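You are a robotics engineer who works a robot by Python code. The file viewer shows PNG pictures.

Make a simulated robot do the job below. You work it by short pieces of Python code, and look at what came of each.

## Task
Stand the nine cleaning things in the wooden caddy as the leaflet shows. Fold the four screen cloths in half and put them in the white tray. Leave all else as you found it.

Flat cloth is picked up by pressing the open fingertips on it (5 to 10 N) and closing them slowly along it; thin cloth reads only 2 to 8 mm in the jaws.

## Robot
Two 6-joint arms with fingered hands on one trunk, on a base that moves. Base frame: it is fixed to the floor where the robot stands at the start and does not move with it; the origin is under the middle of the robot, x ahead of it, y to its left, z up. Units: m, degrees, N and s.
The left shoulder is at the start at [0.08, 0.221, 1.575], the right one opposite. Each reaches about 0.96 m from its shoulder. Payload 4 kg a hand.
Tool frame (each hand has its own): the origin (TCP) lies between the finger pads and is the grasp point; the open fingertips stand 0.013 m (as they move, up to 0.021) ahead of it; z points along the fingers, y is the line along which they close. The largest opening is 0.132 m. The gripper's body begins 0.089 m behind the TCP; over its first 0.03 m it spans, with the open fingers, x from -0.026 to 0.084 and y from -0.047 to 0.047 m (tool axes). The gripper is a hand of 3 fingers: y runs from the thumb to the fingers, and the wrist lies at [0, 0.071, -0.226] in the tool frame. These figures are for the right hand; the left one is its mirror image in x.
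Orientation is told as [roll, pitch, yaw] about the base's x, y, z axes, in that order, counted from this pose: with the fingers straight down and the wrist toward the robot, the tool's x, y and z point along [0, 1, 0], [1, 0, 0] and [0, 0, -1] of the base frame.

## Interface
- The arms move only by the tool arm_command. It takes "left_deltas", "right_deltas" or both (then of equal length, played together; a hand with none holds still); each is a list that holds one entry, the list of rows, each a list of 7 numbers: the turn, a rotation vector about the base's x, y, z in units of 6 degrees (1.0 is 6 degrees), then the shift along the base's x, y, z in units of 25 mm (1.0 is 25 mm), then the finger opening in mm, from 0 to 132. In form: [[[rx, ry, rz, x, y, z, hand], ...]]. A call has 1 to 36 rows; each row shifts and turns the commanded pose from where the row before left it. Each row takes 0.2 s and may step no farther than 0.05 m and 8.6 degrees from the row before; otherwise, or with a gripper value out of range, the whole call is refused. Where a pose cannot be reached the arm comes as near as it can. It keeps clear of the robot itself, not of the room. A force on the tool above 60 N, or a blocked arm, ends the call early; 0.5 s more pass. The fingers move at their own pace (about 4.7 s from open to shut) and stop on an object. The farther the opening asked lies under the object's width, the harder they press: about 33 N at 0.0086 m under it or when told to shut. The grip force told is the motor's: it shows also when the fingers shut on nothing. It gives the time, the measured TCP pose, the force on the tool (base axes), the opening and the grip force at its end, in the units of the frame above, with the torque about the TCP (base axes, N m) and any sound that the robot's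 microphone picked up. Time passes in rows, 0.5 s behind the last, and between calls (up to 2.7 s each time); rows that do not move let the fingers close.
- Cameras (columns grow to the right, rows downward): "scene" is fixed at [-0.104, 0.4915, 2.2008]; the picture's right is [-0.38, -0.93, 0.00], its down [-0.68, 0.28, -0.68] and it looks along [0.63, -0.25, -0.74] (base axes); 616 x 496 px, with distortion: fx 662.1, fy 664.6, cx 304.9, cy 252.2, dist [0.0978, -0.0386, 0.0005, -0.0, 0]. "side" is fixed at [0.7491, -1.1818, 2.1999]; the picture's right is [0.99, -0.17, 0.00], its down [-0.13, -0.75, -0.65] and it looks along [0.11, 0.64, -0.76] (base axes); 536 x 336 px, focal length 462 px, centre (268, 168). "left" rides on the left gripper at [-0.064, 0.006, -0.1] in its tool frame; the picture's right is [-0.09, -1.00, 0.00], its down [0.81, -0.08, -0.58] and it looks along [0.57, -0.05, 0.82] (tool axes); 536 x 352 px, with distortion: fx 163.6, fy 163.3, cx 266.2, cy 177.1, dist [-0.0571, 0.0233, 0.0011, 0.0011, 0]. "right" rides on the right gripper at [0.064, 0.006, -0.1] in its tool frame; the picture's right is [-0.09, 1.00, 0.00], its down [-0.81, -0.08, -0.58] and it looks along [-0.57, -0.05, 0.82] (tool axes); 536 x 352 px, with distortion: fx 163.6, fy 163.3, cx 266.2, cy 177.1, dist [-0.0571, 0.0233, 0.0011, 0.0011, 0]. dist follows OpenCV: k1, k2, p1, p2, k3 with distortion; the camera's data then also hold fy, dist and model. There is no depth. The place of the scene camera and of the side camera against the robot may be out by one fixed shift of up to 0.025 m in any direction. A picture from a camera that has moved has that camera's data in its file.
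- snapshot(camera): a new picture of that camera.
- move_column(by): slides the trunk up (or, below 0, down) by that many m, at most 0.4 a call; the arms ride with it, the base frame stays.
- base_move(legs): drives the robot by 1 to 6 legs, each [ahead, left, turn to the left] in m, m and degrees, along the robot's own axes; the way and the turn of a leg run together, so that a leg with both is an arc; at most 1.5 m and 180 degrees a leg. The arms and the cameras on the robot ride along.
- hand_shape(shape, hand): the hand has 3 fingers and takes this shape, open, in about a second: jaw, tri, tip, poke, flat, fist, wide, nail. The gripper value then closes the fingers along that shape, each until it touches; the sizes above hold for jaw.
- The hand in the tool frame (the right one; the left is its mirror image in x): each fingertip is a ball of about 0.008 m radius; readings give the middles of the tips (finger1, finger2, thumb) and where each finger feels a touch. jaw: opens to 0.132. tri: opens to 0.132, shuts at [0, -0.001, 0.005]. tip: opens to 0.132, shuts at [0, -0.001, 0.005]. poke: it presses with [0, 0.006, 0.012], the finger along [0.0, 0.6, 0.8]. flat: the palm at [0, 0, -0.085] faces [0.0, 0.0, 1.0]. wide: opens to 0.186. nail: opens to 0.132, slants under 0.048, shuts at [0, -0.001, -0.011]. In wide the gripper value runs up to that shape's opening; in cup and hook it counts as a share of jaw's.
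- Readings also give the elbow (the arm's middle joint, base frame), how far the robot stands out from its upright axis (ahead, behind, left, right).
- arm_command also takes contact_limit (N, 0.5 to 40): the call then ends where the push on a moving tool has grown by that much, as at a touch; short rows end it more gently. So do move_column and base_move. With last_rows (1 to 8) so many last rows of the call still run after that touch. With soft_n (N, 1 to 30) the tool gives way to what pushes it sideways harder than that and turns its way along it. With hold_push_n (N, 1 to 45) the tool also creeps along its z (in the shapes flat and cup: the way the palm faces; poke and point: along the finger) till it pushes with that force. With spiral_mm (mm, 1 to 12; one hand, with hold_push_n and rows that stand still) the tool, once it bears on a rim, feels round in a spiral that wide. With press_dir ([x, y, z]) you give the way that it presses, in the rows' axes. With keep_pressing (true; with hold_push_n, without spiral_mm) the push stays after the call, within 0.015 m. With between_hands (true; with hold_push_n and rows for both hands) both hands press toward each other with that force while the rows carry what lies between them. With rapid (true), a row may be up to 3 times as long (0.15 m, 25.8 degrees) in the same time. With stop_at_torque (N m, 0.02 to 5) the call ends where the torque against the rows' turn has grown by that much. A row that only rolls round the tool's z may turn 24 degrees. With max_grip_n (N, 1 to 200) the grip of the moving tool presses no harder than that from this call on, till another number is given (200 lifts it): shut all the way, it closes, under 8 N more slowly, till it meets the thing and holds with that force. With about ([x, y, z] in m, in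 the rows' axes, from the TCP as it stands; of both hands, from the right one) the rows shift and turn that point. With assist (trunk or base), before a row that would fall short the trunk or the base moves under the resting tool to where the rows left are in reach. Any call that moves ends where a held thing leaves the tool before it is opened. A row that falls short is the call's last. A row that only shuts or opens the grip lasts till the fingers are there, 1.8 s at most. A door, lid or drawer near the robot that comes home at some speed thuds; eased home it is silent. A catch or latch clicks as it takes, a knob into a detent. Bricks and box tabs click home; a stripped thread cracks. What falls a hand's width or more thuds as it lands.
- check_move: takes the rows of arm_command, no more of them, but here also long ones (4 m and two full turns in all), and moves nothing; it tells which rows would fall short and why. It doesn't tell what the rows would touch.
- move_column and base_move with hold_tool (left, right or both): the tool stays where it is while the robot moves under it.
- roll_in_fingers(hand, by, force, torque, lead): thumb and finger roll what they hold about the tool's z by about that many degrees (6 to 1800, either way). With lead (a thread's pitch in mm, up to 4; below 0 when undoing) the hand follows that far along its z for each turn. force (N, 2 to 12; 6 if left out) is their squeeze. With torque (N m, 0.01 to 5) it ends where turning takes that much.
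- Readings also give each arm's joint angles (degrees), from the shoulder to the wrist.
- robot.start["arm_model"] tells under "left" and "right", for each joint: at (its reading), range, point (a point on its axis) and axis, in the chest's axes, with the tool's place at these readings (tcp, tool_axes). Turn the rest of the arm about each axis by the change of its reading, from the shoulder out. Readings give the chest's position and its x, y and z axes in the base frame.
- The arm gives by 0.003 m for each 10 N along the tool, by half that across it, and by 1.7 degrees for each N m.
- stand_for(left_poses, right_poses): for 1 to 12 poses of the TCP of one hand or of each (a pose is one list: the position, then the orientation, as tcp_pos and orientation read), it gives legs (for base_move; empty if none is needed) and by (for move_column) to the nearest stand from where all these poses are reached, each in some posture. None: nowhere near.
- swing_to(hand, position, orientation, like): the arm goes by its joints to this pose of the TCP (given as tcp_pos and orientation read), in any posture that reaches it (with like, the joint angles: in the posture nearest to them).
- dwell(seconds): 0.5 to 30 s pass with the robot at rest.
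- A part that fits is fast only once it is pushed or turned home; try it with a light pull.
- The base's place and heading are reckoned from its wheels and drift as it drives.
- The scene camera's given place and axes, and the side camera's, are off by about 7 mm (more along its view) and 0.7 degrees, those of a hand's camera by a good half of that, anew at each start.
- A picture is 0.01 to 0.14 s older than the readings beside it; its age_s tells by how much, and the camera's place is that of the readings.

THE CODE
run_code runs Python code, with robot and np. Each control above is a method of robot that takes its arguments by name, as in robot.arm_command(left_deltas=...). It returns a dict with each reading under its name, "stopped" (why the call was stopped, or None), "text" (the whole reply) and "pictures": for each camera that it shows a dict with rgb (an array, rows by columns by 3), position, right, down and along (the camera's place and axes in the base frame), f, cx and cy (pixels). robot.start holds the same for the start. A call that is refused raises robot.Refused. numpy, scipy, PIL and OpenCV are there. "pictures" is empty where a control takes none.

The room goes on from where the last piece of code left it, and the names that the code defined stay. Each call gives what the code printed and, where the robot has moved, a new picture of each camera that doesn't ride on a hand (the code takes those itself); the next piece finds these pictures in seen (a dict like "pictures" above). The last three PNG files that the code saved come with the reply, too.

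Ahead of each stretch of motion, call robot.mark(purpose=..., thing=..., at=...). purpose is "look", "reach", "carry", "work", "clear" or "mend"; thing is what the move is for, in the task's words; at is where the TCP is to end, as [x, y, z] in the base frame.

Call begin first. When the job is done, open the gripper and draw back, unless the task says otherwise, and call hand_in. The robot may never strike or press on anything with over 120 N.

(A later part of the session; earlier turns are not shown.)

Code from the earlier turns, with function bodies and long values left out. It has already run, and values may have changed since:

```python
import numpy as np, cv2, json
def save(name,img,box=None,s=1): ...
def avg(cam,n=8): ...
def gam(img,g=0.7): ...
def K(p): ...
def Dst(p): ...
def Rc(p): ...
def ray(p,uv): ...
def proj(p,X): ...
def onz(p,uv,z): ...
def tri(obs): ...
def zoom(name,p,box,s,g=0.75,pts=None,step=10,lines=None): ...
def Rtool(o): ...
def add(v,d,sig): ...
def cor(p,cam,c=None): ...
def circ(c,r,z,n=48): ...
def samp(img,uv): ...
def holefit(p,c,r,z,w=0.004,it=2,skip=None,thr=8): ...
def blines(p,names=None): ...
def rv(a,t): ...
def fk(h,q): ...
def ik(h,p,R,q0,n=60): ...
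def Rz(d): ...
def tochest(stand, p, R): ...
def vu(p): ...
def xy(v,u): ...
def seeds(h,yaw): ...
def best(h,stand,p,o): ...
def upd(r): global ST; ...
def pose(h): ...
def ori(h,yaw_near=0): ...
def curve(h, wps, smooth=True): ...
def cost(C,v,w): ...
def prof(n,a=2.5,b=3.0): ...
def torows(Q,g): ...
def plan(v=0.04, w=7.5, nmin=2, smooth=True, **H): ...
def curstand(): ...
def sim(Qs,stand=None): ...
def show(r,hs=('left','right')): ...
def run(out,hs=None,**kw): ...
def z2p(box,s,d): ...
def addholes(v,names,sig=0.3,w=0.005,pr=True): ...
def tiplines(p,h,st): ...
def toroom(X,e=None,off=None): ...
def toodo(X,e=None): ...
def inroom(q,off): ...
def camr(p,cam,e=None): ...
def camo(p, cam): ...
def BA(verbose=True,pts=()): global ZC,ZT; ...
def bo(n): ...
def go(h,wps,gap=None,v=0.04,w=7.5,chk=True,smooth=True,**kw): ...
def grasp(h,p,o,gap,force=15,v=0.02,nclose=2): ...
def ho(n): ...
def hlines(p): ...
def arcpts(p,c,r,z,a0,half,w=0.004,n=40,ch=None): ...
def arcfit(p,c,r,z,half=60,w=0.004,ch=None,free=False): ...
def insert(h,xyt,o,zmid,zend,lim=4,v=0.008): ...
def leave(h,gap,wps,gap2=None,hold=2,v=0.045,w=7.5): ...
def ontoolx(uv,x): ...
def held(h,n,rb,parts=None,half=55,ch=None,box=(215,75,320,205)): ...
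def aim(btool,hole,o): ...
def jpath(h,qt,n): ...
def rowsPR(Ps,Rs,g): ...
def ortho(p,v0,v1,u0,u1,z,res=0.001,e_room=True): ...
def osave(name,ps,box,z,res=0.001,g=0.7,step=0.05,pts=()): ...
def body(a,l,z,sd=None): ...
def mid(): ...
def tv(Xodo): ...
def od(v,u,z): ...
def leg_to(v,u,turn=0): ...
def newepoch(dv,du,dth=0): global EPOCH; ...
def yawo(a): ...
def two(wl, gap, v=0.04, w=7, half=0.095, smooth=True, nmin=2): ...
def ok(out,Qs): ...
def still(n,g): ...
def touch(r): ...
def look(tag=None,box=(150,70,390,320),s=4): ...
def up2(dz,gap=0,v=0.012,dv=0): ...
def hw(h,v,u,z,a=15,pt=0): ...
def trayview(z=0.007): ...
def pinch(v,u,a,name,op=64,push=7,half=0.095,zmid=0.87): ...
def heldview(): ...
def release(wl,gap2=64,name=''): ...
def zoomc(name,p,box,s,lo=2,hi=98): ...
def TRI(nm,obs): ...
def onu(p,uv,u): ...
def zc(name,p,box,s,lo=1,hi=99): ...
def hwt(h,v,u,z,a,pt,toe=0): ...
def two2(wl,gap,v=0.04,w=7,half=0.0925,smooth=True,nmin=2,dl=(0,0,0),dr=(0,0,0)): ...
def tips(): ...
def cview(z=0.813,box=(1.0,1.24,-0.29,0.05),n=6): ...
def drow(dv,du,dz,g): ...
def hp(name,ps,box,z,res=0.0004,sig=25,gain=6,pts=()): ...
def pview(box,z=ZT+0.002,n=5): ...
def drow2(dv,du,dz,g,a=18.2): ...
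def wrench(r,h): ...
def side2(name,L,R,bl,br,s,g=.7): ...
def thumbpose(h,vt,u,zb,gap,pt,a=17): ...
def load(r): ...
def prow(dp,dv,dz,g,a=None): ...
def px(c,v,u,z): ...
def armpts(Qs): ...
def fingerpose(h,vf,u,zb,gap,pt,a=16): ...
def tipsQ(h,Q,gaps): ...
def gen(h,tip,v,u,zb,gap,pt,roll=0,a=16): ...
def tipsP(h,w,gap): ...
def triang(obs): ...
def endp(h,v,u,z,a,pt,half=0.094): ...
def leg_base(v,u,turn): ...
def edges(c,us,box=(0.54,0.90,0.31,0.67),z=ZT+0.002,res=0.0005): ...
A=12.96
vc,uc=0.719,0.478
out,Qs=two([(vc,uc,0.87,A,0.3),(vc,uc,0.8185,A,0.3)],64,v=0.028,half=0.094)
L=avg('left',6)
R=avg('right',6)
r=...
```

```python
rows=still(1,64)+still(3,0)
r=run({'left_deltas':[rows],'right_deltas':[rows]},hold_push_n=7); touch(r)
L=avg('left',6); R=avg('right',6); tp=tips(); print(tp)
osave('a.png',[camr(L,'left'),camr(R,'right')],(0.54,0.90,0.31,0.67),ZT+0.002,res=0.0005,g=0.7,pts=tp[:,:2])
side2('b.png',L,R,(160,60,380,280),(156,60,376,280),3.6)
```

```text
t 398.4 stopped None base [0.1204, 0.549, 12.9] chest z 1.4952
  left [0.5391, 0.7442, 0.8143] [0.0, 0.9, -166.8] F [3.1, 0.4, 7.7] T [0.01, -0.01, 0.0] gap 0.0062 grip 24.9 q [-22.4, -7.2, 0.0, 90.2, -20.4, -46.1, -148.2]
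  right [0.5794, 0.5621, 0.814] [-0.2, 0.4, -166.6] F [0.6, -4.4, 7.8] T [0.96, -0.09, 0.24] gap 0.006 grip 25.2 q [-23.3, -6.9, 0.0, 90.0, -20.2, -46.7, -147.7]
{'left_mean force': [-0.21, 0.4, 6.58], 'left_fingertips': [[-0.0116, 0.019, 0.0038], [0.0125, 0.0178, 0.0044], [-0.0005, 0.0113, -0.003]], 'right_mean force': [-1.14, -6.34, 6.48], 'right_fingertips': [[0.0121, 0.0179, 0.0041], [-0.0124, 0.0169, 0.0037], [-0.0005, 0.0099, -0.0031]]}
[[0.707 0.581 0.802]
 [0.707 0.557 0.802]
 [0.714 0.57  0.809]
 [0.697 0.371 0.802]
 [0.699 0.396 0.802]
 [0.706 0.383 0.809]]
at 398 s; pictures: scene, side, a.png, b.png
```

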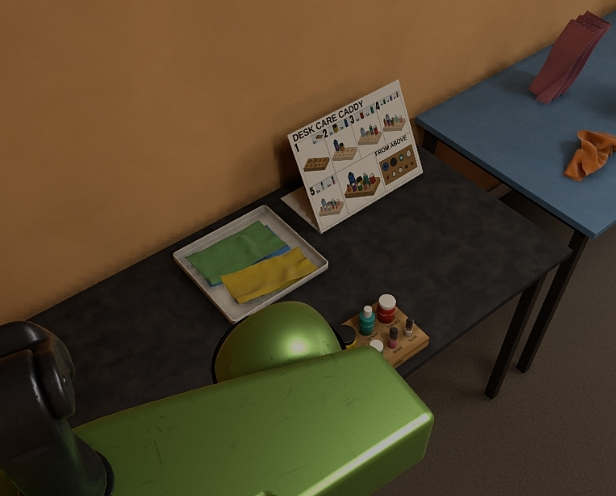

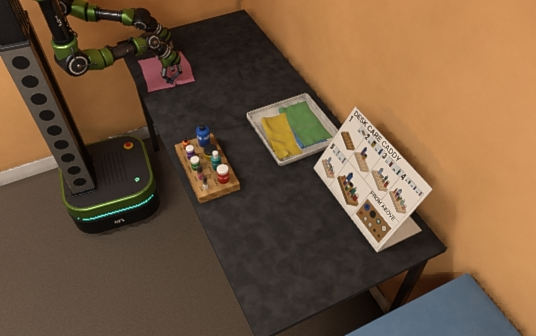

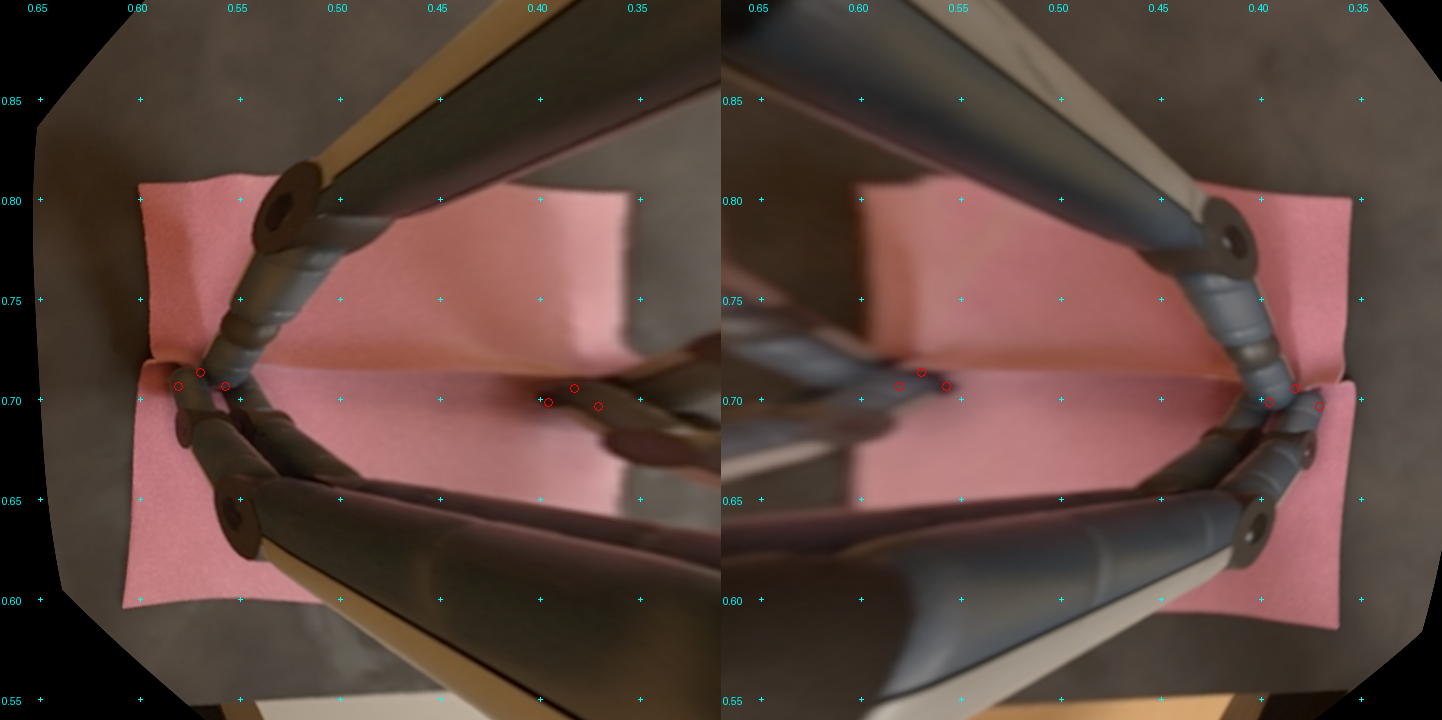

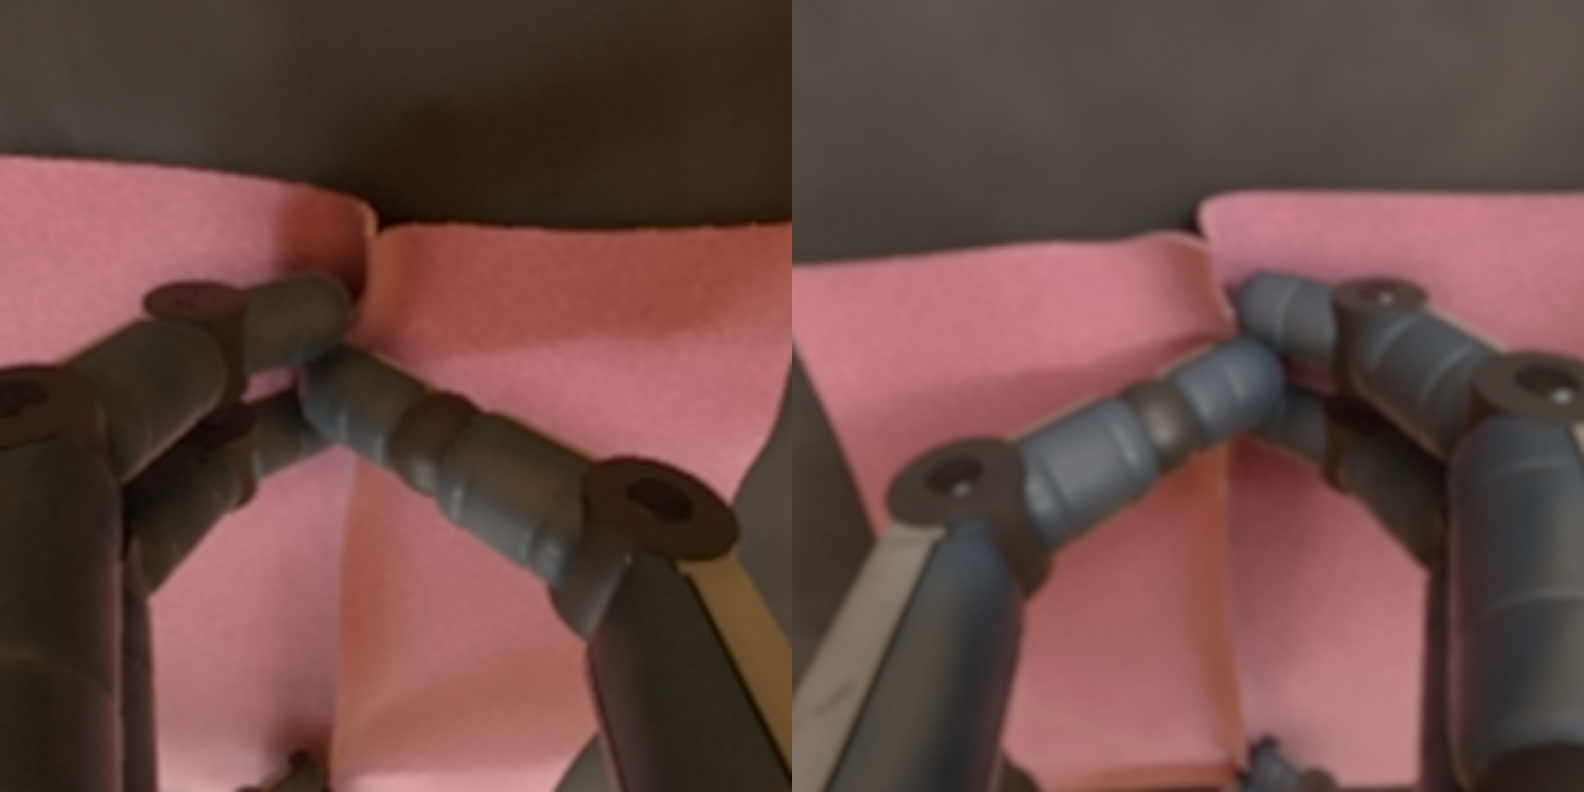

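```python
rl=[prow(-1.4,0,0.0008,0)]+[drow2(0.0005,0,0,66,A) for i in range(6)]+[drow2(0,0,0.005,66,A),drow2(-0.003,0,0.004,66,A)]
rr=[prow(-1.2,0,0.0008,0)]+[drow2(0.0005,0,0,66,A) for i in range(6)]+[drow2(0,0,0.005,66,A),drow2(-0.003,0,0.004,66,A)]
robot.mark(purpose='mend',thing='pink screen cloth',at=[*map(float,od(vc,uc,0.822))])
r=run({'left_deltas':[rl],'right_deltas':[rr]})
def pinkview():
    L=avg('left',6); R=avg('right',6); tp=tips(); print(tp)
    osave('a.png',[camr(L,'left'),camr(R,'right')],(0.54,0.90,0.31,0.67),ZT+0.002,res=0.0005,g=0.7,pts=tp[:,:2])
    side2('b.png',L,R,(160,60,380,280),(156,60,376,280),3.6)
    print(edges(camr(L,'left'),[0.595,0.585,0.575,0.565])); print(edges(camr(R,'right'),[0.39,0.38,0.37,0.365])); return L,R
L,R=pinkview()
```

```text
t 402.2 stopped None base [0.1204, 0.5489, 12.9] chest z 1.4951
  left [0.5372, 0.7441, 0.8201] [0.1, -0.8, -166.5] F [0.0, -0.4, -0.7] T [0.06, -0.04, 0.0] gap 0.0662 grip 0.0 q [-22.1, -6.8, 0.0, 91.3, -18.7, -48.8, -149.7]
  right [0.5785, 0.5608, 0.8208] [-0.3, -0.9, -166.6] F [-1.2, -6.6, 1.7] T [0.99, -0.14, 0.23] gap 0.0638 grip 0.0 q [-22.9, -6.7, 0.0, 91.3, -18.5, -49.0, -149.6]
[[0.683 0.582 0.808]
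 [0.682 0.558 0.808]
 [0.766 0.568 0.808]
 [0.674 0.37  0.808]
 [0.674 0.395 0.809]
 [0.756 0.38  0.809]]
[[0.595  0.6225 0.8185 0.7205 0.196 ]
 [0.585  0.6235 0.8185 0.721  0.195 ]
 [0.575  0.624  0.8175 0.7208 0.1935]
 [0.565  0.624  0.8175 0.7208 0.1935]]
[[0.39   0.604  0.814  0.709  0.21  ]
 [0.38   0.6035 0.8145 0.709  0.211 ]
 [0.37   0.602  0.815  0.7085 0.213 ]
 [0.365  0.604  0.8155 0.7098 0.2115]]
at 402 s; pictures: scene, side, a.png, b.png
```

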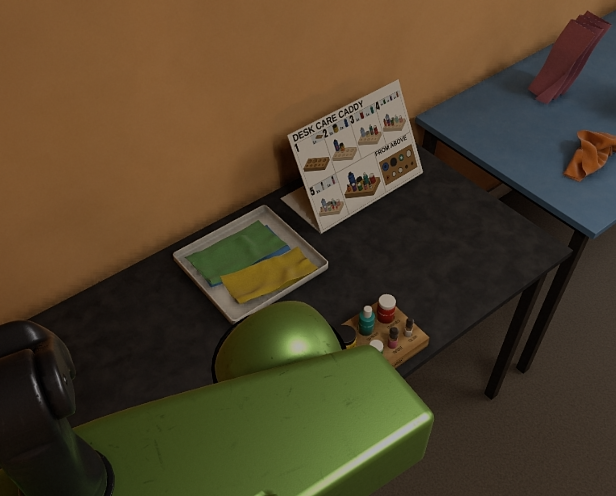

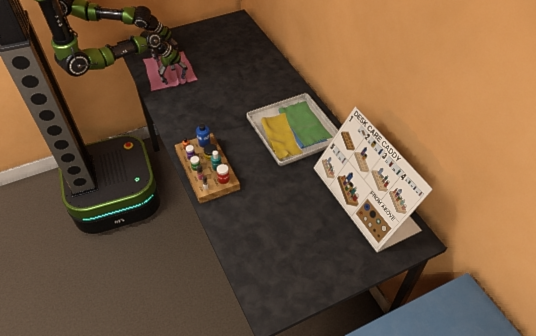

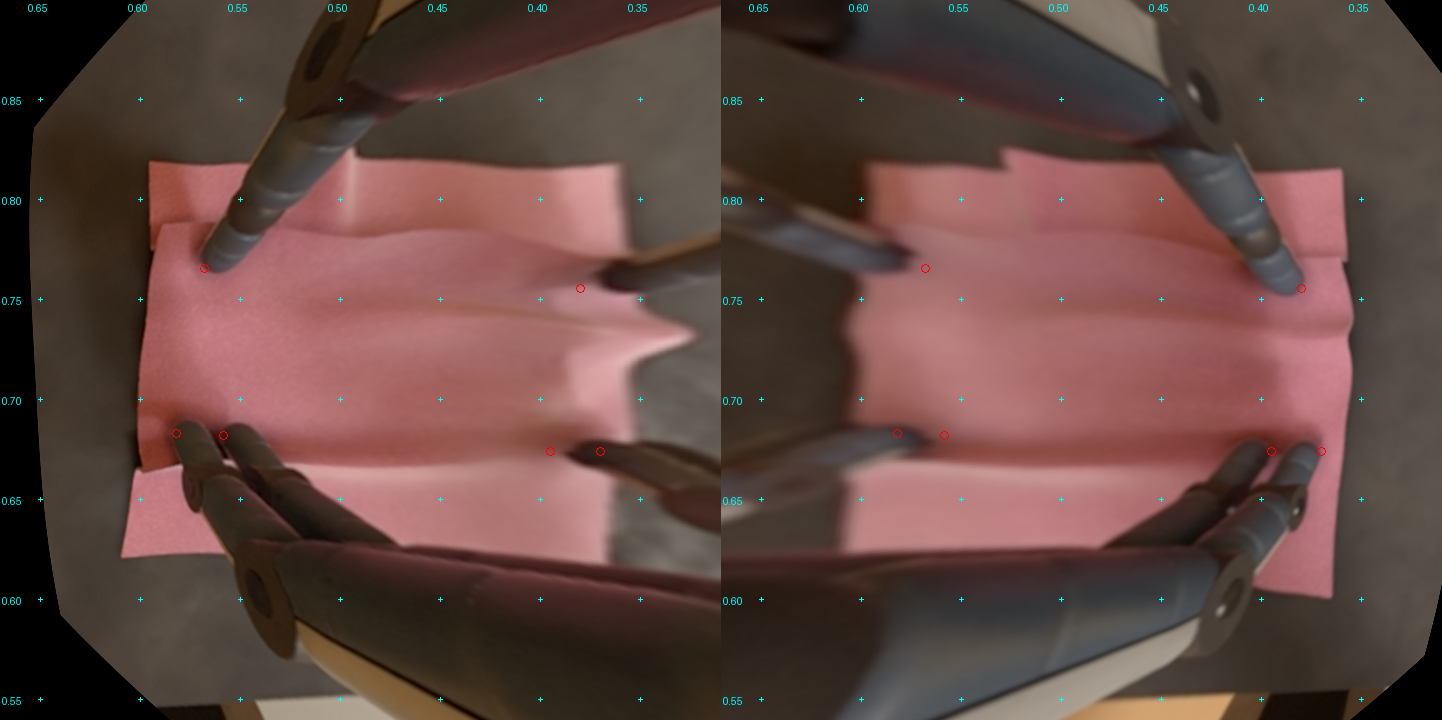

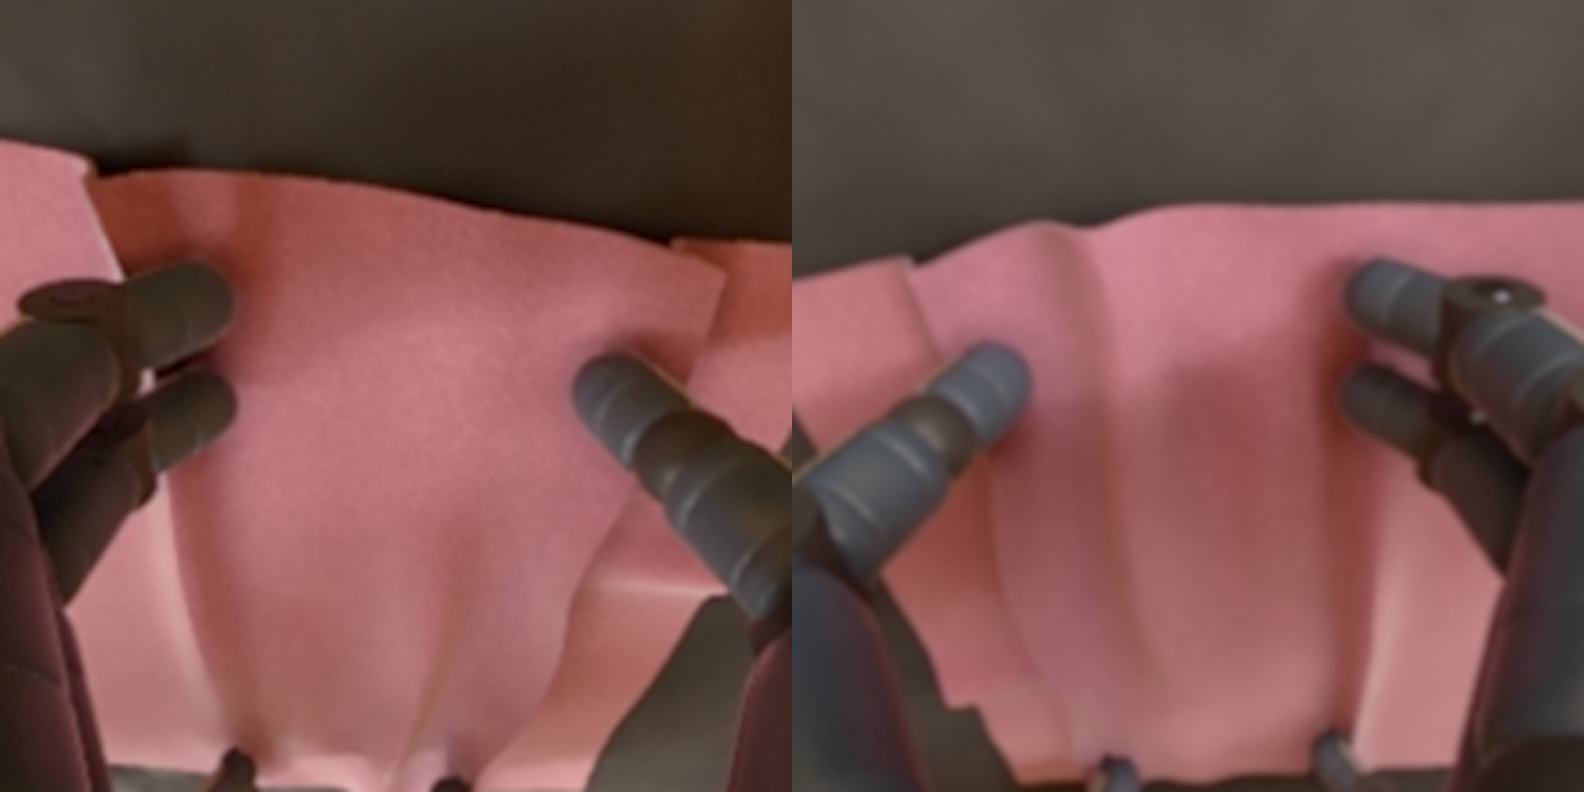

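```python
wl=[gen('left','thumb',0.768,0.568,0.822,66,-3,0,A),gen('left','thumb',0.80,0.570,0.822,66,-10,0,A),gen('left','thumb',0.807,0.570,0.804,66,-11,0,A)]
wr=[gen('right','thumb',0.76,0.381,0.822,66,-3,0,A),gen('right','thumb',0.796,0.384,0.822,66,-10,0,A),gen('right','thumb',0.803,0.384,0.804,66,-11,0,A)]
out,Qs=plan(v=0.014,w=3,left=(wl,66),right=(wr,66),nmin=7); sim(Qs); ok(out,Qs)
robot.mark(purpose='mend',thing='pink screen cloth',at=[*map(float,od(0.82,uc,0.824))])
run(out)
rows=still(2,66)+[drow2(0.003,0,0,66,A)]+[drow2(0.0058,0,0,66,A)]*8+[drow2(0.003,0,0,66,A)]
r=run({'left_deltas':[rows],'right_deltas':[rows]},hold_push_n=4)
L,R=pinkview()
```

```text
left rows 8 min margin 13 at 6 max err 0.0001 elbow z 1.12 q end [ -17.    5.   81.  -10.  -58. -159.]
right rows 8 min margin 14 at 6 max err 0.0001 elbow z 1.12 q end [ -19.    6.   79.  -10.  -58. -158.]
t 404.5 stopped None base [0.1204, 0.5489, 12.9] chest z 1.4951
  left [0.5776, 0.7571, 0.8232] [-0.1, -11.0, -166.7] F [0.1, 0.3, 0.2] T [-0.03, 0.0, -0.02] gap 0.066 grip 0.0 q [-17.3, 4.7, 0.0, 80.6, -10.0, -57.8, -159.4]
  right [0.6234, 0.5771, 0.8237] [0.3, -10.9, -166.6] F [-1.6, -6.9, 2.1] T [1.04, -0.28, 0.07] gap 0.0653 grip 0.1 q [-19.3, 6.1, 0.0, 79.1, -11.1, -57.9, -157.5]
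t 407.6 stopped None base [0.1204, 0.5489, 12.9] chest z 1.4952
  left [0.6263, 0.7682, 0.8227] [-0.2, -10.4, -166.7] F [-6.7, -0.6, 9.1] T [0.03, -0.36, 0.02] gap 0.0674 grip 0.0 q [-15.5, 12.8, 0.0, 69.9, -9.6, -54.5, -160.9]
  right [0.6724, 0.5888, 0.8231] [0.4, -10.4, -166.7] F [-6.6, -8.0, 9.0] T [1.03, -0.47, 0.07] gap 0.067 grip 0.1 q [-17.2, 14.3, 0.0, 67.9, -10.6, -54.3, -159.1]
[[0.775 0.582 0.818]
 [0.774 0.558 0.818]
 [0.857 0.568 0.803]
 [0.771 0.373 0.818]
 [0.772 0.397 0.818]
 [0.854 0.382 0.802]]
[[0.595  0.626  0.789  0.7075 0.163 ]
 [0.585  0.627  0.87   0.7485 0.243 ]
 [0.575  0.6285 0.8685 0.7485 0.24  ]
 [0.565  0.6295 0.8515 0.7405 0.222 ]]
[[0.39   0.618  0.847  0.7325 0.229 ]
 [0.38   0.6175 0.863  0.7402 0.2455]
 [0.37   0.617  0.865  0.741  0.248 ]
 [0.365  0.6165 0.865  0.7408 0.2485]]
at 408 s; pictures: scene, side, a.png, b.png
```

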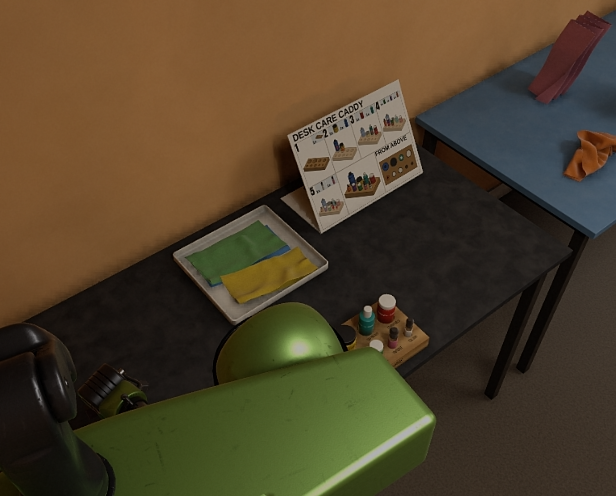

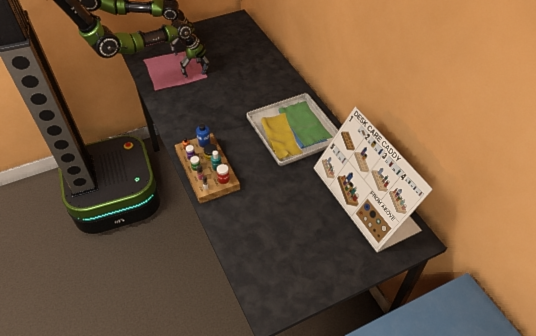

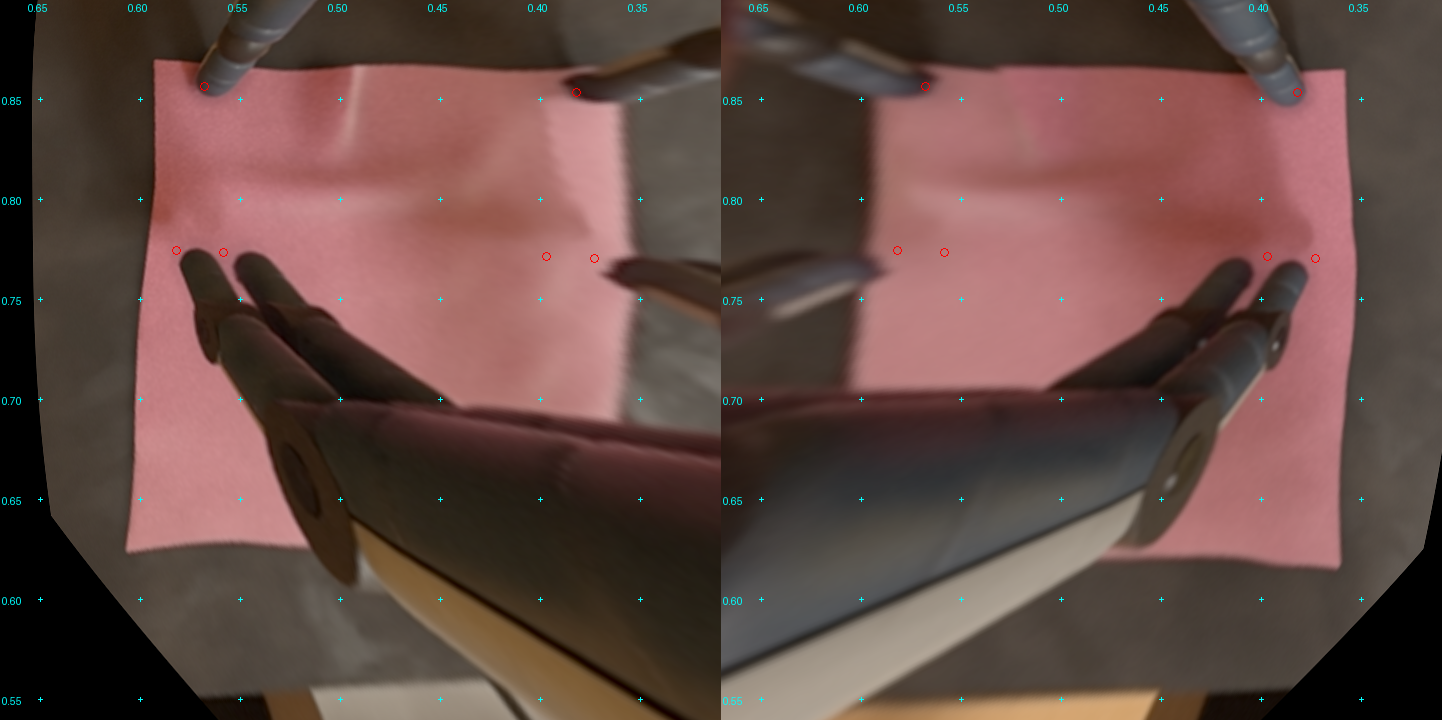

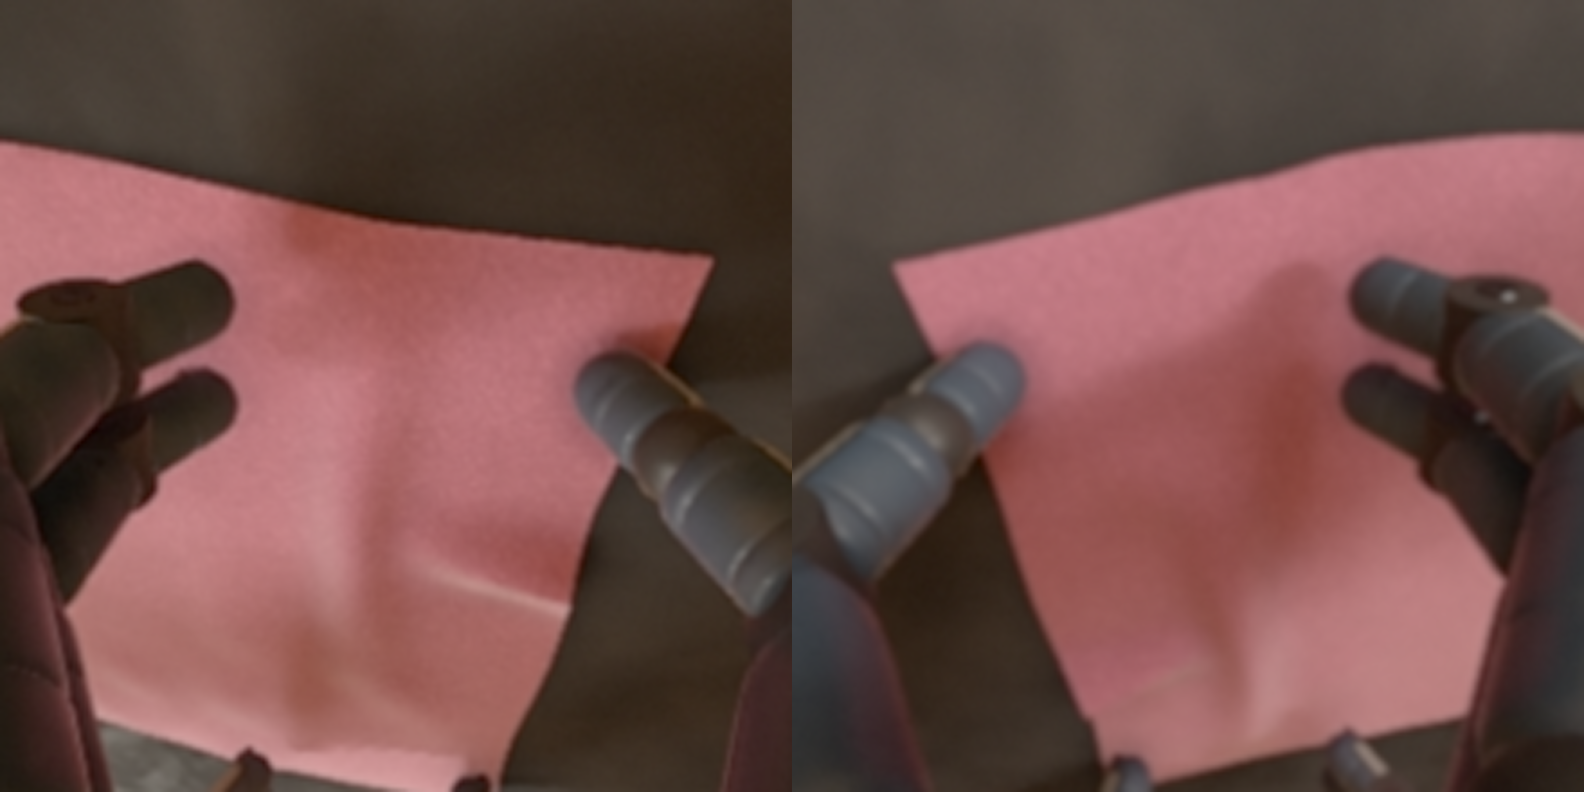

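```python
rl=[drow2(0.0005,0.003,0.001,66,A),drow2(0.0005,0.003,0,66,A),drow2(0,0,0.006,66,A),drow2(-0.001,0,0.008,66,A)]
rr=[drow2(0.0005,-0.003,0.001,66,A),drow2(0.0005,-0.003,0,66,A),drow2(0,0,0.006,66,A),drow2(-0.001,0,0.008,66,A)]
robot.mark(purpose='mend',thing='pink screen cloth',at=[*map(float,od(0.82,uc,0.836))])
r=run({'left_deltas':[rl],'right_deltas':[rr]})
A=12.2
wl=[hwt('left',0.775,0.573,0.833,A,-4,0),hwt('left',0.7505,0.572,0.8195,A,-1.2,0)]
wr=[hwt('right',0.768,0.381,0.833,A,-4,0),hwt('right',0.741,0.382,0.8195,A,-0.8,0)]
out,Qs=plan(v=0.014,w=3,left=(wl,38),right=(wr,38),nmin=7); sim(Qs); ok(out,Qs)
for k in out: out[k][0]+=still(2,38)
robot.mark(purpose='reach',thing='pink screen cloth',at=[*map(float,od(0.746,0.477,0.816))])
r=run(out); touch(r)
BASE={h:(np.array(r[h+'_mean force']),np.array(r[h+'_torque'])) for h in('left','right')}
L,R=pinkview()
```

```text
t 409.6 stopped None base [0.1204, 0.5489, 12.9] chest z 1.4951
  left [0.6258, 0.7746, 0.8342] [-0.1, -11.0, -166.8] F [-0.2, 0.3, -0.1] T [-0.04, -0.05, -0.03] gap 0.066 grip 0.0 q [-14.6, 12.1, 0.0, 73.1, -8.6, -57.2, -162.4]
  right [0.674, 0.5837, 0.8344] [0.3, -10.9, -166.6] F [-1.3, -6.9, 2.2] T [1.05, -0.23, 0.07] gap 0.0655 grip 0.1 q [-16.6, 13.5, 0.0, 71.3, -9.7, -57.0, -160.5]
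left rows 8 min margin 10 at 0 max err 0.0001 elbow z 1.12 q end [ -20.   -3.   87.  -16.  -48. -153.]
right rows 8 min margin 11 at 0 max err 0.0001 elbow z 1.12 q end [ -22.   -3.   87.  -18.  -49. -150.]
t 412.1 stopped None base [0.1204, 0.5489, 12.9] chest z 1.4951
  left [0.5629, 0.754, 0.8195] [0.0, -1.4, -167.2] F [0.2, -0.1, 0.6] T [0.02, 0.03, 0.0] gap 0.0372 grip 0.0 q [-19.6, -2.9, 0.0, 87.3, -16.1, -48.4, -153.9]
  right [0.6043, 0.5684, 0.82] [0.1, -0.9, -167.3] F [-0.7, -6.4, 1.6] T [0.97, -0.07, 0.25] gap 0.0372 grip 0.0 q [-21.8, -2.8, 0.0, 87.1, -18.6, -48.8, -150.0]
{'left_mean force': [0.0, 0.07, 0.18], 'left_fingertips': [[-0.0125, 0.0265, 0.0054], [0.0117, 0.0267, 0.0045], [-0.0002, -0.0278, 0.0038]], 'right_mean force': [-0.5, -6.44, 1.5], 'right_fingertips': [[0.0119, 0.0264, 0.0054], [-0.0117, 0.0251, 0.0053], [-0.0003, -0.0279, 0.0037]]}
[[0.725 0.586 0.807]
 [0.724 0.562 0.808]
 [0.779 0.571 0.807]
 [0.714 0.371 0.807]
 [0.717 0.395 0.807]
 [0.769 0.381 0.808]]
[[0.595  0.6315 0.876  0.7537 0.2445]
 [0.585  0.633  0.876  0.7545 0.243 ]
 [0.575  0.6345 0.876  0.7552 0.2415]
 [0.565  0.635  0.8765 0.7558 0.2415]]
[[0.39   0.624  0.8675 0.7458 0.2435]
 [0.38   0.623  0.8675 0.7452 0.2445]
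 [0.37   0.6225 0.868  0.7452 0.2455]
 [0.365  0.6215 0.868  0.7448 0.2465]]
at 412 s; pictures: scene, side, a.png, b.png
```

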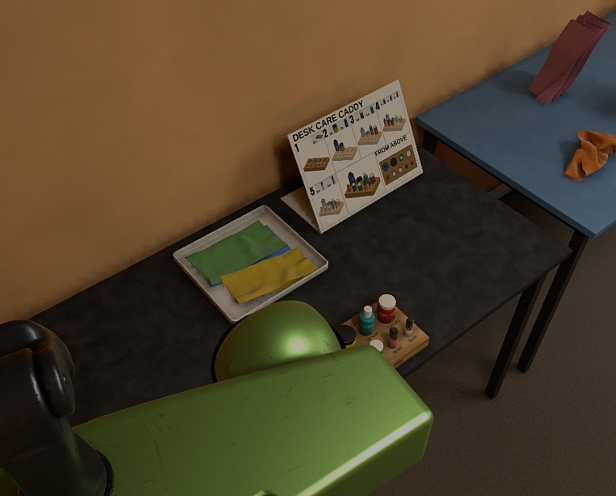

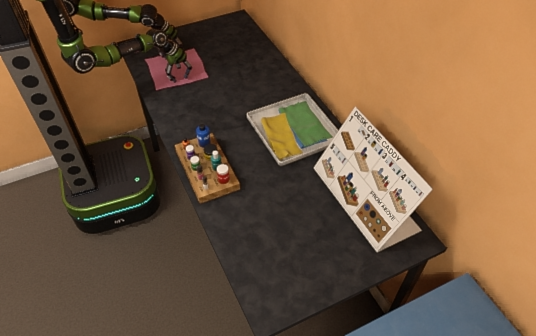

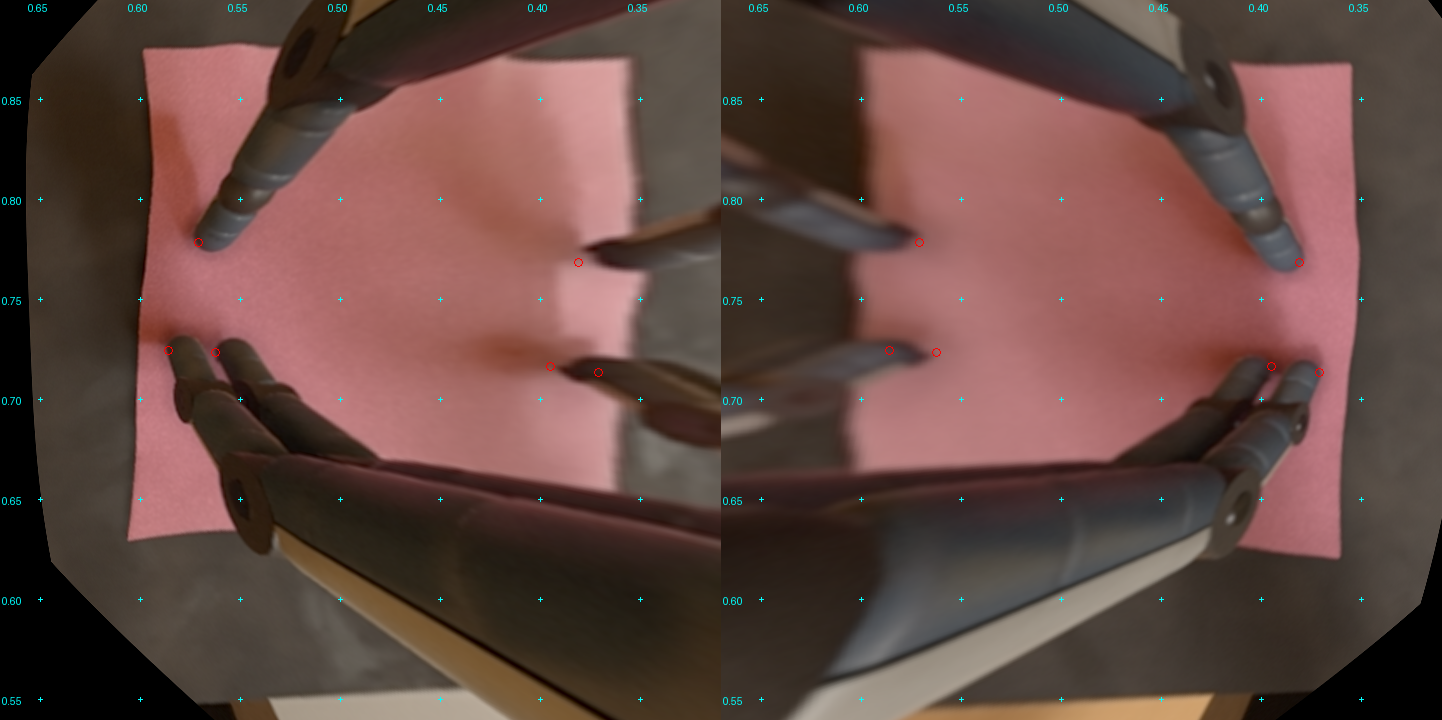

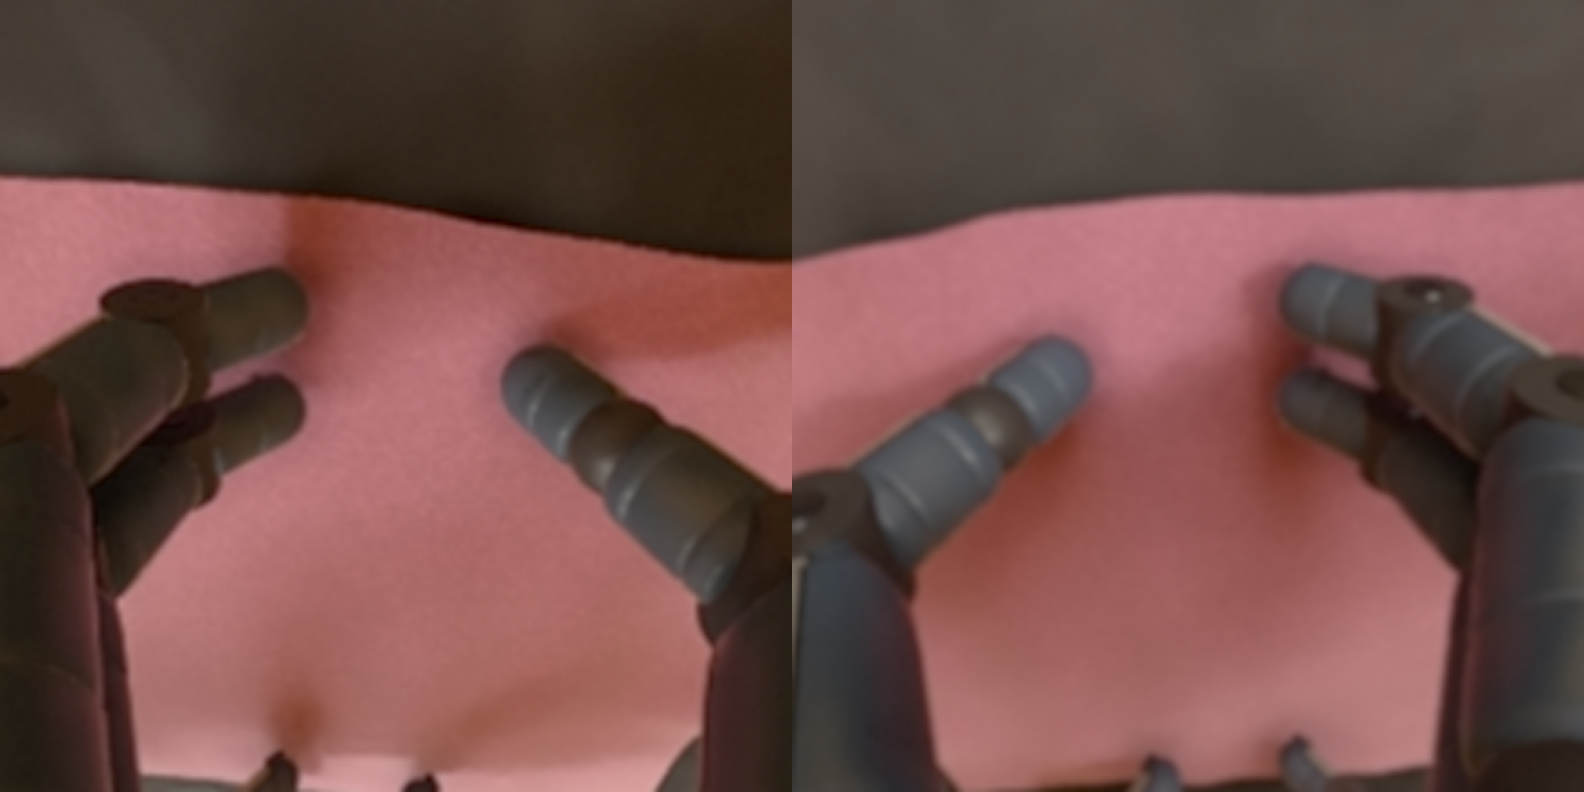

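```python
robot.mark(purpose='work',thing='pink screen cloth',at=[*map(float,od(0.75,0.477,0.814))])
r=run({'left_deltas':[[prow(0.3,0.0035,-0.002,38),drow(0,0,-0.0015,38)]+still(4,38)],'right_deltas':[[prow(-0.4,0.003,-0.002,38),drow(0,0,-0.002,38)]+still(4,38)]},hold_push_n=7)
o=load(r); print(tips())
```

```text
t 413.8 stopped None base [0.1204, 0.5489, 12.9] chest z 1.4952
  left [0.5663, 0.7551, 0.8149] [-0.3, -0.9, -167.2] F [-2.8, 0.9, 7.1] T [0.0, 0.04, -0.01] gap 0.0379 grip 0.1 q [-19.6, -2.3, 0.0, 85.6, -16.8, -47.1, -153.4]
  right [0.6078, 0.5691, 0.8154] [-0.2, -1.0, -167.3] F [-0.7, -6.8, 6.5] T [1.05, -0.24, 0.24] gap 0.0374 grip 0.1 q [-21.3, -1.9, 0.0, 85.3, -18.1, -47.8, -150.3]
left N thumb 3.7 fingers 3.2  Fv -2.5  tips y [ 0.0265  0.0267 -0.0278] z [0.0054 0.0045 0.0038]
right N thumb 5.9 fingers -0.9  Fv -0.3  tips y [ 0.0264  0.0251 -0.0279] z [0.0054 0.0053 0.0037]
[[0.728 0.586 0.802]
 [0.727 0.562 0.803]
 [0.782 0.571 0.803]
 [0.718 0.371 0.802]
 [0.72  0.395 0.803]
 [0.773 0.381 0.803]]
at 414 s; pictures: scene, side
```

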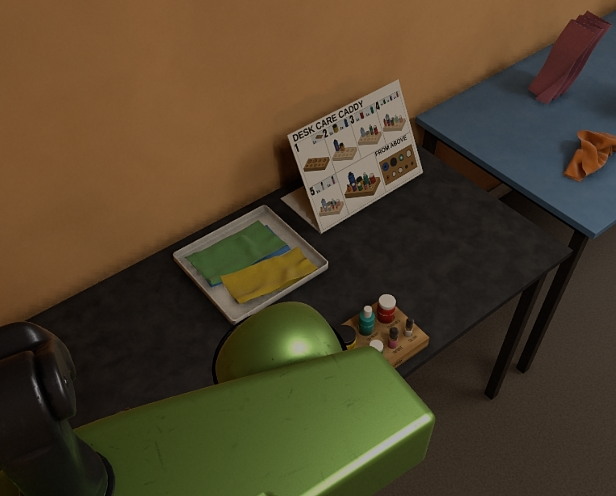

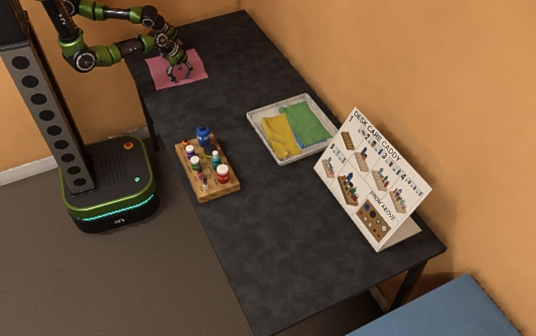

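```python
r=run({'left_deltas':[[prow(0.3,0,0,38)]+still(3,38)],'right_deltas':[[prow(0.8,0,0,38)]+still(3,38)]},hold_push_n=7.5)
o=load(r); print(tips())
if all(0.5<o[h][0]<5 and o[h][1]>1.8 for h in o):
    rows=still(1,38)+still(3,0)
    r=run({'left_deltas':[rows],'right_deltas':[rows]},hold_push_n=7); touch(r)
L,R=pinkview()
```

```text
t 414.8 stopped None base [0.1204, 0.5489, 12.9] chest z 1.4952
  left [0.5658, 0.7549, 0.8151] [-0.3, -0.7, -167.2] F [-2.7, 1.0, 7.4] T [0.08, -0.02, 0.01] gap 0.037 grip 0.1 q [-19.7, -2.4, 0.0, 85.8, -17.0, -47.0, -153.2]
  right [0.6077, 0.5691, 0.8151] [0.1, -0.4, -167.3] F [-1.1, -6.9, 6.0] T [0.94, -0.1, 0.26] gap 0.0379 grip 0.2 q [-21.6, -2.1, 0.0, 85.4, -18.9, -47.4, -149.7]
left N thumb 5.3 fingers 2.0  Fv -2.4  tips y [ 0.0265  0.0267 -0.0278] z [0.0054 0.0045 0.0038]
right N thumb 2.7 fingers 1.8  Fv -0.7  tips y [ 0.0264  0.0251 -0.0279] z [0.0054 0.0053 0.0037]
[[0.728 0.586 0.802]
 [0.727 0.562 0.803]
 [0.782 0.571 0.803]
 [0.718 0.371 0.802]
 [0.72  0.395 0.802]
 [0.773 0.381 0.803]]
[[0.728 0.586 0.802]
 [0.727 0.562 0.803]
 [0.782 0.571 0.803]
 [0.718 0.371 0.802]
 [0.72  0.395 0.802]
 [0.773 0.381 0.803]]
[[0.595  0.632  0.876  0.754  0.244 ]
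 [0.585  0.6335 0.876  0.7548 0.2425]
 [0.575  0.6345 0.876  0.7552 0.2415]
 [0.565  0.6355 0.877  0.7562 0.2415]]
[[0.39   0.624  0.868  0.746  0.244 ]
 [0.38   0.6235 0.868  0.7457 0.2445]
 [0.37   0.6225 0.868  0.7452 0.2455]
 [0.365  0.622  0.8685 0.7452 0.2465]]
at 415 s; pictures: scene, side, a.png, b.png
```

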